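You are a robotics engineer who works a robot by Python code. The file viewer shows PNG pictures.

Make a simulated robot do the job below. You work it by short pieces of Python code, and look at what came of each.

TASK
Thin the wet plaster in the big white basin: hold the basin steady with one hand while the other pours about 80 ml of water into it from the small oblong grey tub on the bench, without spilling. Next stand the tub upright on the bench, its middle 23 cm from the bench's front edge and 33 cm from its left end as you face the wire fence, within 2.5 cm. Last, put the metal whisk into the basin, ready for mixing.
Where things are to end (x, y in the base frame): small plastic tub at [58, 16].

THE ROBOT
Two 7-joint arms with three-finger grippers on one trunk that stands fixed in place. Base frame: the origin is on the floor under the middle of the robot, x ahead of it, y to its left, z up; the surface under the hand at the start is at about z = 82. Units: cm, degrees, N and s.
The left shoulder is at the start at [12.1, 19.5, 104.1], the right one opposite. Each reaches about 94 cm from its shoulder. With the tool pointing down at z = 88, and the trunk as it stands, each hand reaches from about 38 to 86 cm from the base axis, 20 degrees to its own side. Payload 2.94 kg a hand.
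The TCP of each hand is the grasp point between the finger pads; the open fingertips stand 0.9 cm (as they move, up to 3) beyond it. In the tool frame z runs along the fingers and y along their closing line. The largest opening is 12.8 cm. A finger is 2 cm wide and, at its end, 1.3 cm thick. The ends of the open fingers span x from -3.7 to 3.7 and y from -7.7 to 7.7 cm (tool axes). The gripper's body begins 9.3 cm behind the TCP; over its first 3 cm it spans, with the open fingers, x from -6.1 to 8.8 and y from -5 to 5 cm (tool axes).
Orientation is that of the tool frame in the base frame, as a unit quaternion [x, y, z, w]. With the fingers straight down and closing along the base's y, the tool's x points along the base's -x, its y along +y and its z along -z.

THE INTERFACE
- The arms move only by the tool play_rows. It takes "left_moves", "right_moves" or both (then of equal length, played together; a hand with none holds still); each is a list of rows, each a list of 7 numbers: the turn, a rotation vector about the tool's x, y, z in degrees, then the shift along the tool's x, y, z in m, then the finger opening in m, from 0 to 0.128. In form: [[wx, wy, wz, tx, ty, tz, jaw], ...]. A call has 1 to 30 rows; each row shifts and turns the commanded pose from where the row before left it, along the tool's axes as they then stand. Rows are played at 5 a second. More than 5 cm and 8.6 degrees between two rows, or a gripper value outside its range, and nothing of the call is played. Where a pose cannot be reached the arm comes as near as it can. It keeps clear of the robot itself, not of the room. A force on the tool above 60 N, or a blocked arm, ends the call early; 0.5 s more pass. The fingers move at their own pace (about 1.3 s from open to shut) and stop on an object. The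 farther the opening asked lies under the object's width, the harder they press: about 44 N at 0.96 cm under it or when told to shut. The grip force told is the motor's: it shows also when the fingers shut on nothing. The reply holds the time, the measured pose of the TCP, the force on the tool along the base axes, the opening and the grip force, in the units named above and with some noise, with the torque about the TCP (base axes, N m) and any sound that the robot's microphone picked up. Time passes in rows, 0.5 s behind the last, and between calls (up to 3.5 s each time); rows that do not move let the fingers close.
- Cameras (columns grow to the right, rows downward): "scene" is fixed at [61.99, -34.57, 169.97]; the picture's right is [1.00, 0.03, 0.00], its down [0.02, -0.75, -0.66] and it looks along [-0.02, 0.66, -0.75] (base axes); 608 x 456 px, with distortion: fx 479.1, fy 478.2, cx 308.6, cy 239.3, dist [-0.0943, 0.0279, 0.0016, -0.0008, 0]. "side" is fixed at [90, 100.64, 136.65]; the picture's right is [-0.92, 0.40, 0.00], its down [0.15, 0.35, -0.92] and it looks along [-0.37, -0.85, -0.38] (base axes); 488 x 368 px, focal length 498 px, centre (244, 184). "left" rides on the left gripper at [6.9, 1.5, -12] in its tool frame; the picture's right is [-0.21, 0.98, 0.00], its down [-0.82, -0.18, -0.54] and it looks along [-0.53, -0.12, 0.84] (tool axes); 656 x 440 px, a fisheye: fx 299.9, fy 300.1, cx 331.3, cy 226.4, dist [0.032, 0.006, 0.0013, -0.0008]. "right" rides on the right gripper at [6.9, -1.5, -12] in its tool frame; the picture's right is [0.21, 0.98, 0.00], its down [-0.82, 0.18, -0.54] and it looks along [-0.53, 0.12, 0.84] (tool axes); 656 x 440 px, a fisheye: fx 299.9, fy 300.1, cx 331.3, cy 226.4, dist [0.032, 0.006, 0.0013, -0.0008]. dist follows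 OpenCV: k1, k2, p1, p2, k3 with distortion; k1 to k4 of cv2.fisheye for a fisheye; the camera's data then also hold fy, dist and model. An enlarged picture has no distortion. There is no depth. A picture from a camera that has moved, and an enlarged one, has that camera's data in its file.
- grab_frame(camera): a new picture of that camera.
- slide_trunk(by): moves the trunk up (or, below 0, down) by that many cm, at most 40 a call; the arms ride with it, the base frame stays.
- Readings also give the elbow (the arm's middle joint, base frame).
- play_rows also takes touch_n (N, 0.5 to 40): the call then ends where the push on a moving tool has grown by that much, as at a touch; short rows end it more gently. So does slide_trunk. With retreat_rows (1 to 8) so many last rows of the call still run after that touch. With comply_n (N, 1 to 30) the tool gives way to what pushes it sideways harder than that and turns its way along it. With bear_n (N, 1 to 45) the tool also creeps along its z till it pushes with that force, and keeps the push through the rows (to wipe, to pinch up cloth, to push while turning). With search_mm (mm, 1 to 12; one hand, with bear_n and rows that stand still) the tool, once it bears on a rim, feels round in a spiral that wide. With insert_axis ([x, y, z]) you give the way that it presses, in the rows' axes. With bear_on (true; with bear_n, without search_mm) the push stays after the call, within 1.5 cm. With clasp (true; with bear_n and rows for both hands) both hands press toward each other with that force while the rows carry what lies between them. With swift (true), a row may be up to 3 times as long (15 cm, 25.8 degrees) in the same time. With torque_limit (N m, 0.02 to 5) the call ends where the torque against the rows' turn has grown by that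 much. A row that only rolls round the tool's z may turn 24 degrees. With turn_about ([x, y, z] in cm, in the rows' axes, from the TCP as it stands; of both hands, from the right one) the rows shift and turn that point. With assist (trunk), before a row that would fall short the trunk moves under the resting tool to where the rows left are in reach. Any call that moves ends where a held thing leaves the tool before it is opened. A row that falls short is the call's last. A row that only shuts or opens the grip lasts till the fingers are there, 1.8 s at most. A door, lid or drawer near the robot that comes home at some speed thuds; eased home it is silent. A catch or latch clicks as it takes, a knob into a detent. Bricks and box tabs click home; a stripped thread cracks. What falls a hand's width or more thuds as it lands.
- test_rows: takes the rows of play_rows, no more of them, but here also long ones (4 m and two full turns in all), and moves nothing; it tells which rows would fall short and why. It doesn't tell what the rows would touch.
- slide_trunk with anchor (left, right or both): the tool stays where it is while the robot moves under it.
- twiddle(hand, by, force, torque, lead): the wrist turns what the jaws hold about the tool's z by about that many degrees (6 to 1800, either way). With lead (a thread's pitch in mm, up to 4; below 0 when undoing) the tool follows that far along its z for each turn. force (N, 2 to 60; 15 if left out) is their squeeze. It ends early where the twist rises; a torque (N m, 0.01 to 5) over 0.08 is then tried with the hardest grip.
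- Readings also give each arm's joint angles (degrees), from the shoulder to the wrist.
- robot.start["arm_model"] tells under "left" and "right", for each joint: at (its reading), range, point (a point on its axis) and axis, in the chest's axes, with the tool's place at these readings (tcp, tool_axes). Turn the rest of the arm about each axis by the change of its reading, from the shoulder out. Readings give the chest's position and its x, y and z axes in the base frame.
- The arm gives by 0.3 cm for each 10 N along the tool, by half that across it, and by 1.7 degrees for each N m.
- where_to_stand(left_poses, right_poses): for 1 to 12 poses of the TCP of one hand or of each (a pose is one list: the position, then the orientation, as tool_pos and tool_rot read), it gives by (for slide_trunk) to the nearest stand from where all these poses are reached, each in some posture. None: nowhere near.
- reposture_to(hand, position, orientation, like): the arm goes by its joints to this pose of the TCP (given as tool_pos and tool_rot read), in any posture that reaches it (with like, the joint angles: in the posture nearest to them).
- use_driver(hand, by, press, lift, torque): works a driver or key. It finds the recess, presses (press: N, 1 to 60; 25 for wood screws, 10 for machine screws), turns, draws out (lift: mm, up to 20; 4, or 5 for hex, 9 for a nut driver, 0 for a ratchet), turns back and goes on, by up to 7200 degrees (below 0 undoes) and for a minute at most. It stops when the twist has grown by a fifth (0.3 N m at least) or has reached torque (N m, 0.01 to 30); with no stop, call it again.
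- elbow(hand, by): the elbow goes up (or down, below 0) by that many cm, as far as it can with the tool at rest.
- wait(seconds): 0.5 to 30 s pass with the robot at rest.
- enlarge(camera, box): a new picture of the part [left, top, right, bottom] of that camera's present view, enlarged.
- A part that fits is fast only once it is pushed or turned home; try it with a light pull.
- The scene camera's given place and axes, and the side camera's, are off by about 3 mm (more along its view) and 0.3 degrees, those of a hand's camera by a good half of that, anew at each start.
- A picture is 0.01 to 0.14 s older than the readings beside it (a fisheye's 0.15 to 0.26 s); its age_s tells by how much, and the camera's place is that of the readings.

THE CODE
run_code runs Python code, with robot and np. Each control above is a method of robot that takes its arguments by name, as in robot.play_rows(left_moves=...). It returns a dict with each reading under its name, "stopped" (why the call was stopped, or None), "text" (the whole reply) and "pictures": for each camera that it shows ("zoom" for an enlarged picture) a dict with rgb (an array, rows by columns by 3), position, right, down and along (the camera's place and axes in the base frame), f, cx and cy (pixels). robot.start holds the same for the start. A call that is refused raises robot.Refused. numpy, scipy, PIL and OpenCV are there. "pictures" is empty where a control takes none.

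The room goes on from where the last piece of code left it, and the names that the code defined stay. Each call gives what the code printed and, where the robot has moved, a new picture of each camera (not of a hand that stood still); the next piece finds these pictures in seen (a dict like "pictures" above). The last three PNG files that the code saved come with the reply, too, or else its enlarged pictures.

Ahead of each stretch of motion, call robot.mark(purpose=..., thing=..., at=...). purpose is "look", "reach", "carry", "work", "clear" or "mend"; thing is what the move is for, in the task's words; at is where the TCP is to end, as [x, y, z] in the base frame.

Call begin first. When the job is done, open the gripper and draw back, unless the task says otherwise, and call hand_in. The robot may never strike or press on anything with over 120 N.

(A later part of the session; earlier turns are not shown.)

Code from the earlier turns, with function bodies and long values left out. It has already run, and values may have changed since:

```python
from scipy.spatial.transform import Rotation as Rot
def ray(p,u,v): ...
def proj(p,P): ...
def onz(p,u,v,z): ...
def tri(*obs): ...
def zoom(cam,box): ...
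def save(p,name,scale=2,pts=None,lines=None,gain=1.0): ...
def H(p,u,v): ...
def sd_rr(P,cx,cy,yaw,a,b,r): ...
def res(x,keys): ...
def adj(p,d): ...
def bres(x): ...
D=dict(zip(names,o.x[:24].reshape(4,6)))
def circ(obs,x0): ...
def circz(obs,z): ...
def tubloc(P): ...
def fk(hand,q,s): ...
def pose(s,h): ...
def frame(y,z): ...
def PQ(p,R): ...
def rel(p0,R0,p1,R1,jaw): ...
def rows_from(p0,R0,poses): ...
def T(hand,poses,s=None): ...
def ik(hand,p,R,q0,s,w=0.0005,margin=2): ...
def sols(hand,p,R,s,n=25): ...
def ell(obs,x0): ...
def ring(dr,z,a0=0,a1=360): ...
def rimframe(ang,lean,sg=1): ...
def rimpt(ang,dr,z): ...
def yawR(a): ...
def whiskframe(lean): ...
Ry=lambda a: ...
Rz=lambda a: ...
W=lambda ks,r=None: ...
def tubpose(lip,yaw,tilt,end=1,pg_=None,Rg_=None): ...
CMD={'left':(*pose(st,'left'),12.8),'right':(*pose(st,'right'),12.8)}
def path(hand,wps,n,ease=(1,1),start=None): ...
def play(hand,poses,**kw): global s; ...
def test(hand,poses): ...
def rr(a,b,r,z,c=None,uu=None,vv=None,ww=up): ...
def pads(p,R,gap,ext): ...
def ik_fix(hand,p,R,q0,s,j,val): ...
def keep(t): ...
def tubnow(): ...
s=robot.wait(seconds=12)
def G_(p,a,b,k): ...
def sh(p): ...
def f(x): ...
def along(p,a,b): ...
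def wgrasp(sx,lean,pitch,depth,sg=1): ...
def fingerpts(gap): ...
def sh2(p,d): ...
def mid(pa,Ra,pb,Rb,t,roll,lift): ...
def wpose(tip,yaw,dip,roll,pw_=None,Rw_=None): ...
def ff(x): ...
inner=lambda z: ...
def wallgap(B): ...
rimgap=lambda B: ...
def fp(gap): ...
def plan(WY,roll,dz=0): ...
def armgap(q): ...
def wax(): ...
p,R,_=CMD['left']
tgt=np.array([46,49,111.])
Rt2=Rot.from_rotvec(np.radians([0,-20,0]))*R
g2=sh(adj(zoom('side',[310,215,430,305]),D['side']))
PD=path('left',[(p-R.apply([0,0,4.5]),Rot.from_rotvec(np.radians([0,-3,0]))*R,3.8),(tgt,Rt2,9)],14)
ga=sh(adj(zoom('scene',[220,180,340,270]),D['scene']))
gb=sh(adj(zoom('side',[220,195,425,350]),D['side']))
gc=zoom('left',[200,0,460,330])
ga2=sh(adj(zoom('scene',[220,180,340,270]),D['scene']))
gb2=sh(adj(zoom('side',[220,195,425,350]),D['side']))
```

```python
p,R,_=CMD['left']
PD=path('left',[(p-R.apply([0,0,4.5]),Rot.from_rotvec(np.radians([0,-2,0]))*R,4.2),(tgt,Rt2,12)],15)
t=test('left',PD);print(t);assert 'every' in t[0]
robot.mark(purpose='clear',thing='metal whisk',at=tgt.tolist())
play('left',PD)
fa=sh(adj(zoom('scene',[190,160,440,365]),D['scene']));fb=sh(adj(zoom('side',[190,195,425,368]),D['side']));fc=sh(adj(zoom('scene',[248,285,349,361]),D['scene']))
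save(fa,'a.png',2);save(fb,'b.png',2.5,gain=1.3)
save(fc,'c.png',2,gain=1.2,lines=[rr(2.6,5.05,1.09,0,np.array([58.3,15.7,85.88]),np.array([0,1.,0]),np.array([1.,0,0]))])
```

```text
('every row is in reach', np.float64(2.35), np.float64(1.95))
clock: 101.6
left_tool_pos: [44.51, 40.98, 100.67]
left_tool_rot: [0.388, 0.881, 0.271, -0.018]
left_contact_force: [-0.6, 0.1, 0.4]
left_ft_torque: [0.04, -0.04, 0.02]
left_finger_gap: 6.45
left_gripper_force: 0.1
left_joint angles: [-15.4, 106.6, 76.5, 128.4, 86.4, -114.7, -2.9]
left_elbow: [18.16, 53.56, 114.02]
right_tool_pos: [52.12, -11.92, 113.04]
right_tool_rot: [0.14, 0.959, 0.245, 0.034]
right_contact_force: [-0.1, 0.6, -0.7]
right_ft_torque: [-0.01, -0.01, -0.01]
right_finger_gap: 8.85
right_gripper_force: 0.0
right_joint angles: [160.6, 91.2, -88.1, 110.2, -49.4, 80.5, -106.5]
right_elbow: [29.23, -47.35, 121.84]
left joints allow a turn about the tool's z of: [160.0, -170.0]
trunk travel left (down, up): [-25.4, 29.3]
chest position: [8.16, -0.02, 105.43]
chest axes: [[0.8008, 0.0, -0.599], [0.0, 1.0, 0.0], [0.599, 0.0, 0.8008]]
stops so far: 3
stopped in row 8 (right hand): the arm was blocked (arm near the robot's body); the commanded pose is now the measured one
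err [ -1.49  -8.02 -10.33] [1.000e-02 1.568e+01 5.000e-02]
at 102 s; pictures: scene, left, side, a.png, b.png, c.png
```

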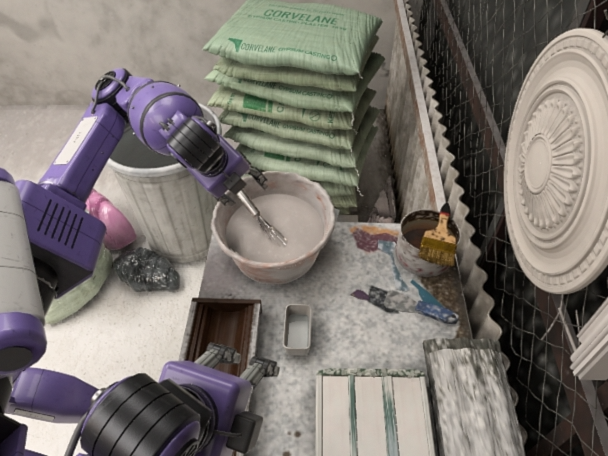

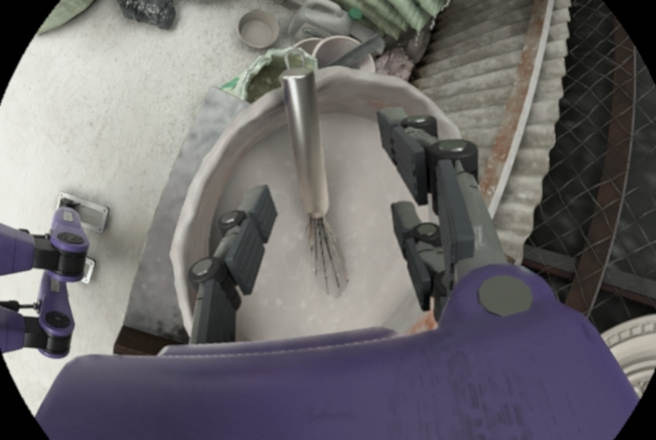

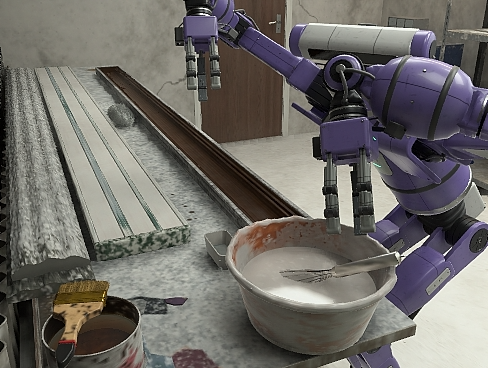

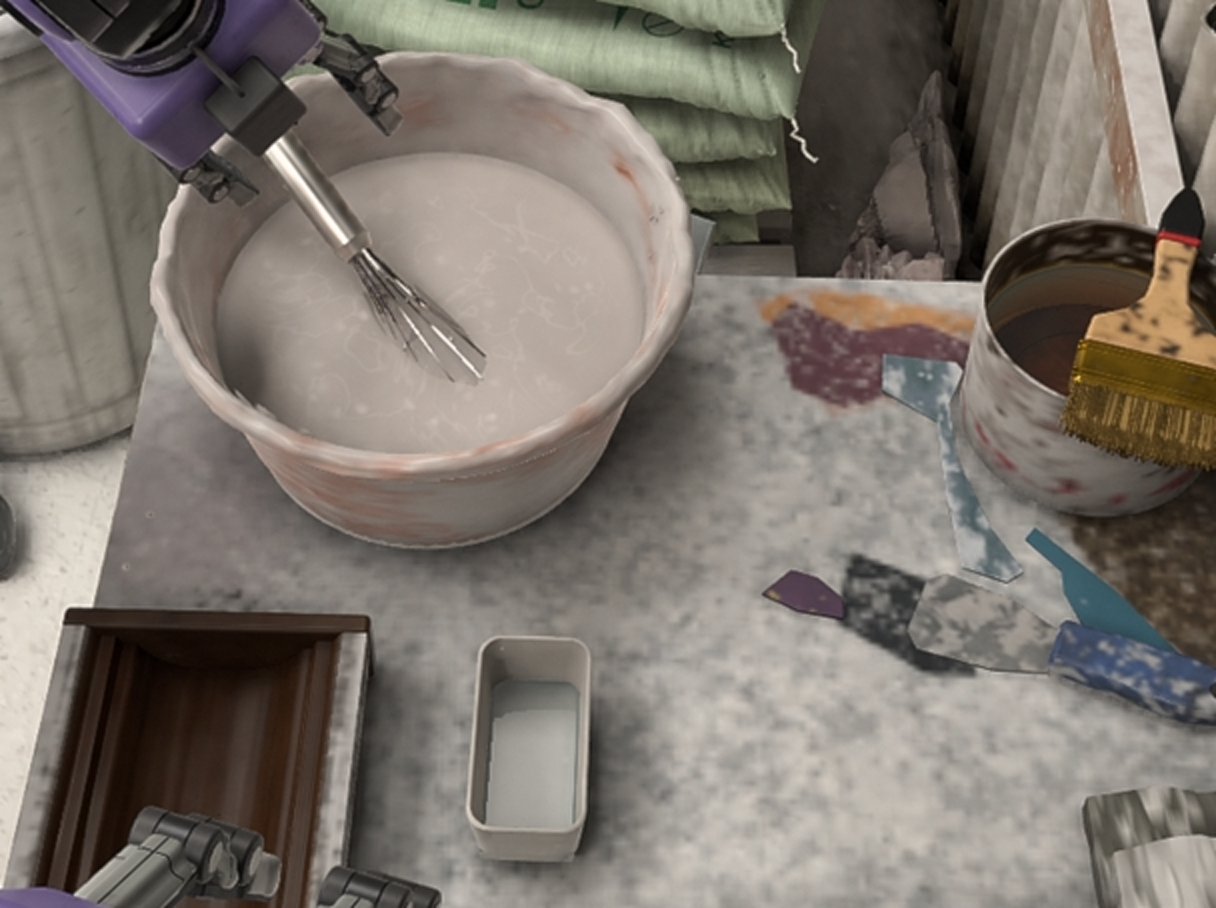

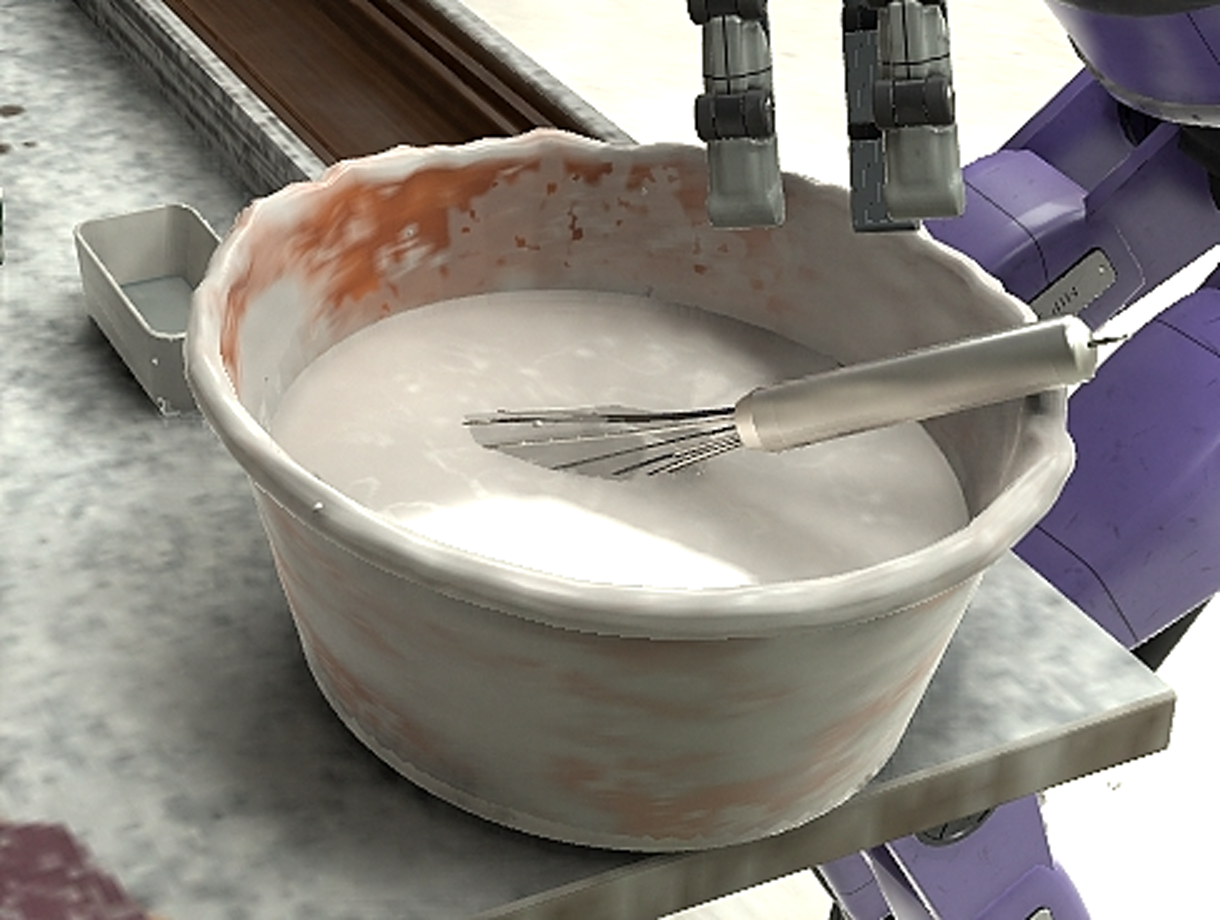

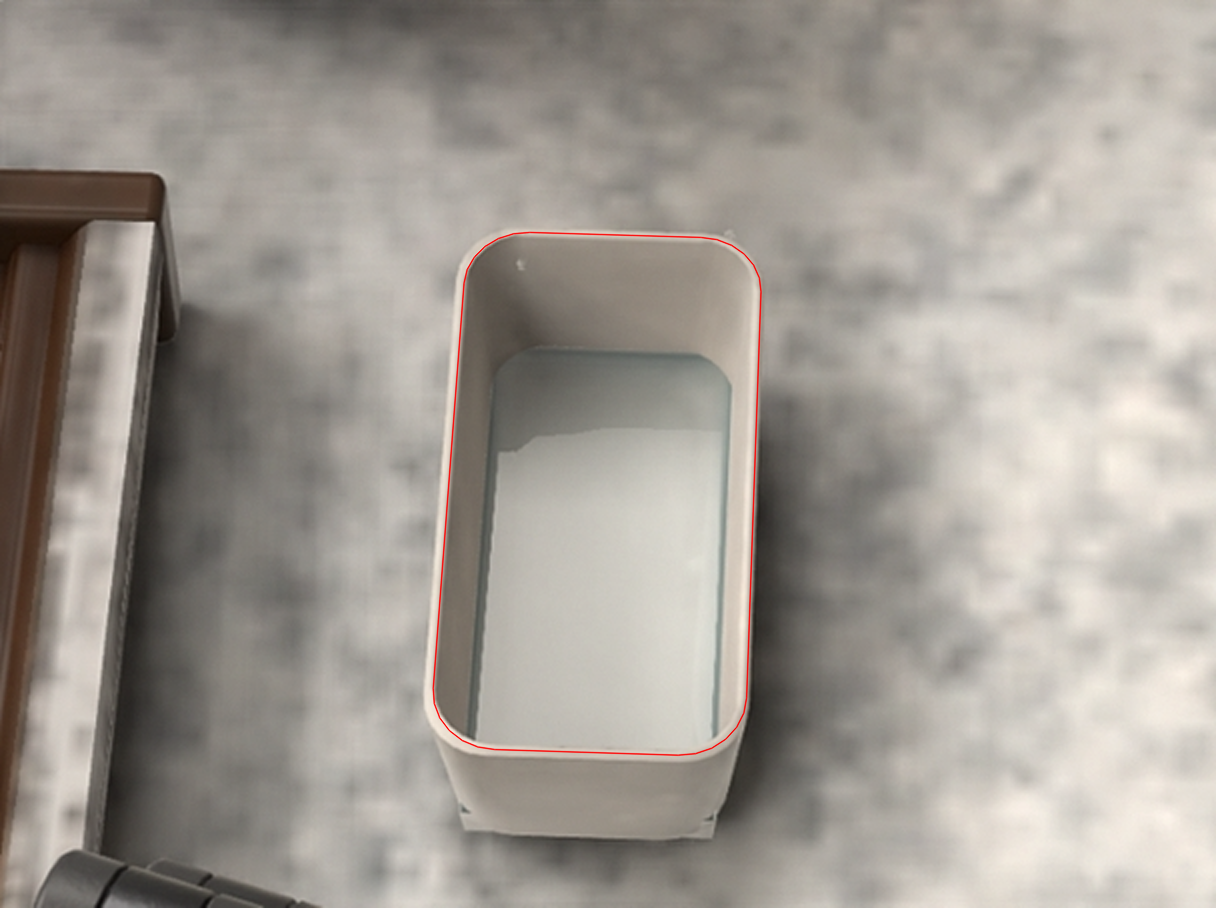

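```python
p,R,_=CMD['left']
tgt=np.array([52,52,109.]);Rt2=Rot.from_rotvec(np.radians([0,-25,0]))*R
PD=path('left',[(tgt,Rt2,12.5)],12)
q=np.array(s['left_joint angles']);q6=[]
for a,b,_ in PD: q,e=ik('left',a,b,q,s,margin=.1);q6.append(round(q[5]))
t=test('left',PD);print(t,q6);assert 'every' in t[0] and q6[5]>-112
robot.mark(purpose='clear',thing='metal whisk',at=tgt.tolist())
play('left',PD)
fa=sh(adj(zoom('scene',[190,150,470,365]),D['scene']));fb=sh(adj(zoom('side',[190,195,425,368]),D['side']))
save(fa,'a.png',2);save(fb,'b.png',2.5,gain=1.3)
```

```text
('every row is in reach', np.float64(2.65), np.float64(1.67)) [-115, -114, -114, -112, -111, -110, -108, -106, -104, -102, -100, -100]
clock: 104.5
left_tool_pos: [52.07, 51.94, 108.76]
left_tool_rot: [0.321, 0.864, 0.349, 0.172]
left_contact_force: [0.6, -0.3, 0.0]
left_ft_torque: [-0.03, -0.02, -0.02]
left_finger_gap: 12.41
left_gripper_force: 0.1
left_joint angles: [-9.3, 96.5, 78.3, 116.9, 66.3, -100.3, -19.0]
left_elbow: [13.79, 55.67, 110.21]
right_tool_pos: [52.11, -11.92, 113.05]
right_tool_rot: [0.14, 0.959, 0.245, 0.034]
right_contact_force: [-0.2, 0.2, 0.3]
right_ft_torque: [0.01, -0.02, 0.0]
right_finger_gap: 8.85
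right_gripper_force: 0.1
right_joint angles: [160.6, 91.2, -88.1, 110.2, -49.4, 80.5, -106.5]
right_elbow: [29.23, -47.35, 121.84]
left joints allow a turn about the tool's z of: [150.0, -190.0]
trunk travel left (down, up): [-25.4, 29.3]
chest position: [8.15, -0.02, 105.43]
chest axes: [[0.8008, 0.0, -0.5989], [0.0, 1.0, 0.0], [0.5989, 0.0, 0.8008]]
stops so far: 3
err [ 0.07 -0.06 -0.24] [ 0.1   0.13 -0.03]
at 104 s; pictures: scene, left, side, a.png, b.png
```

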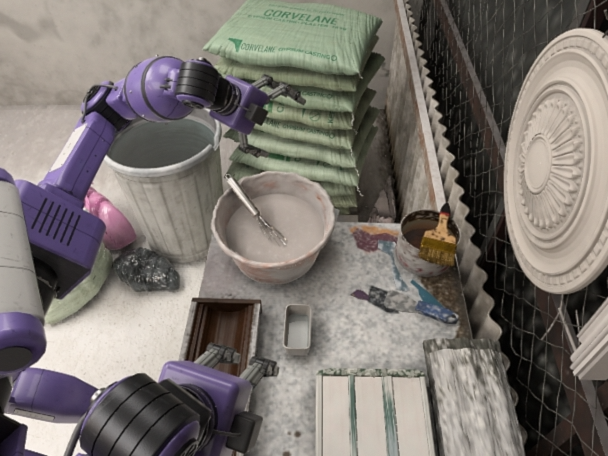

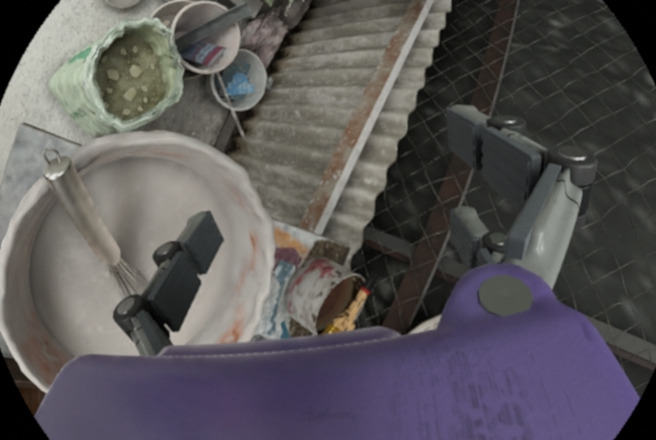

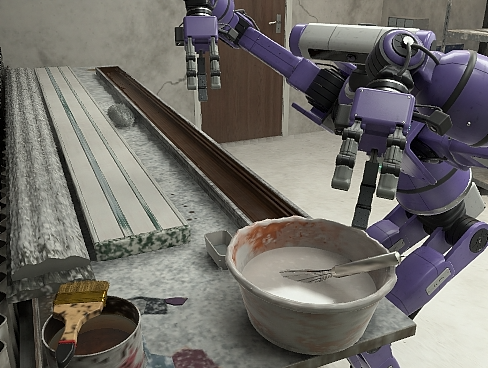

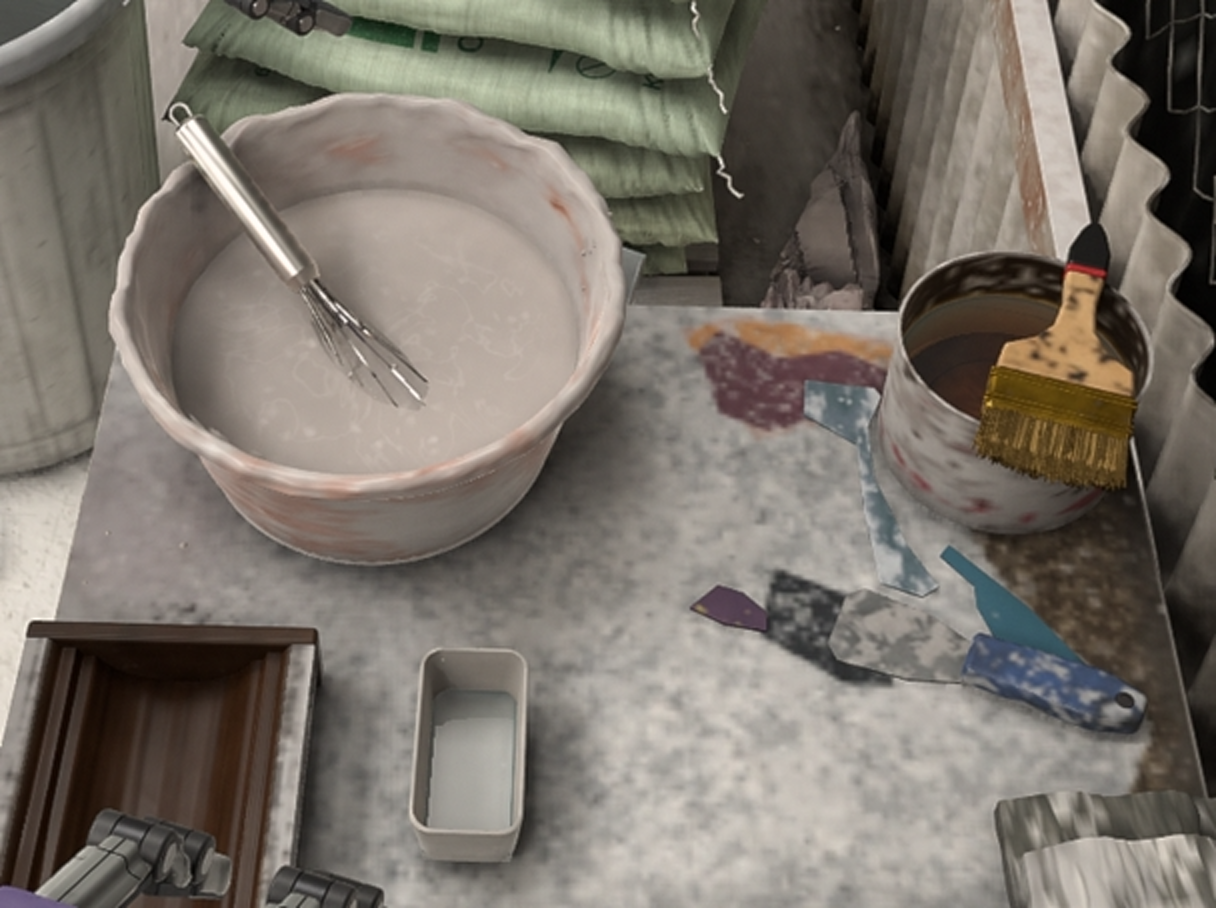

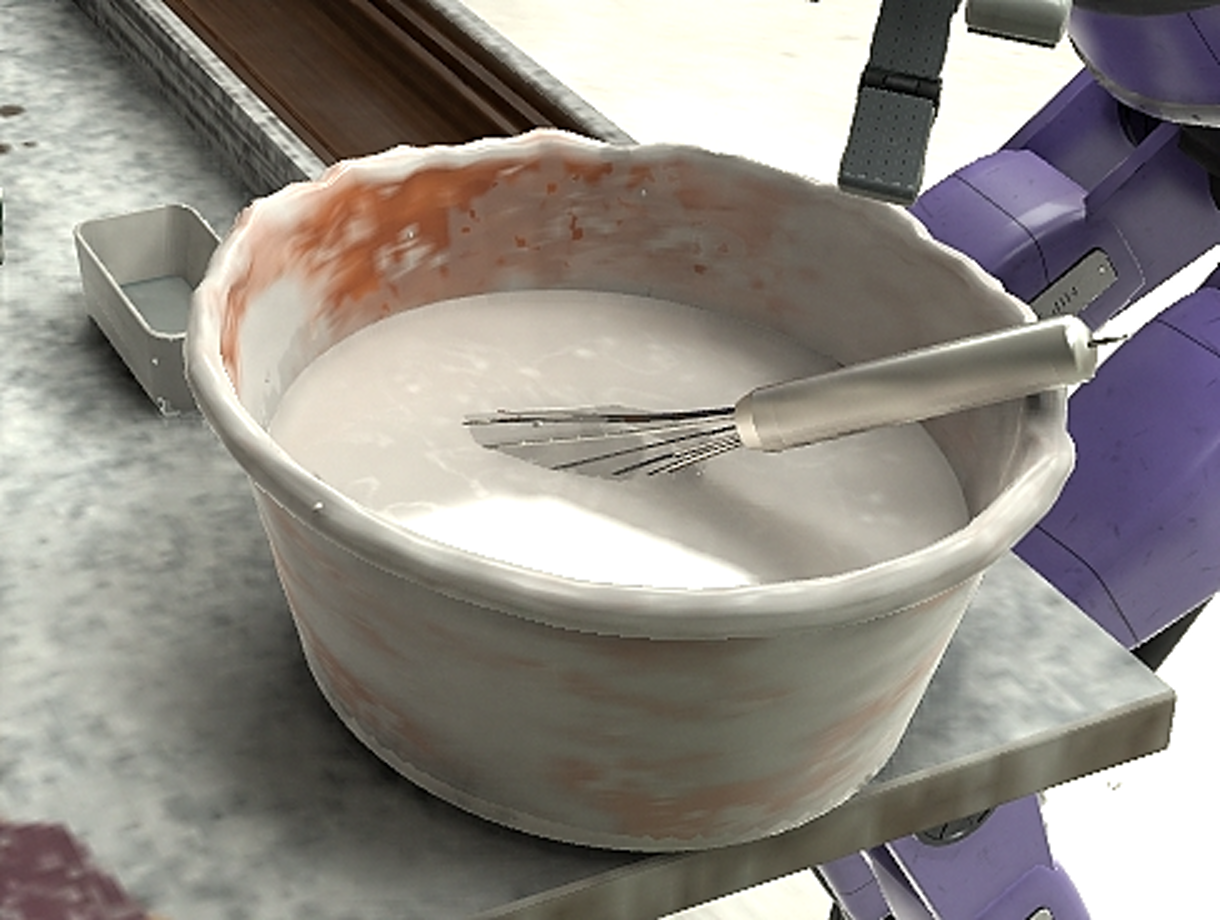

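Request:
hand_in()

```text
Handed in.
```

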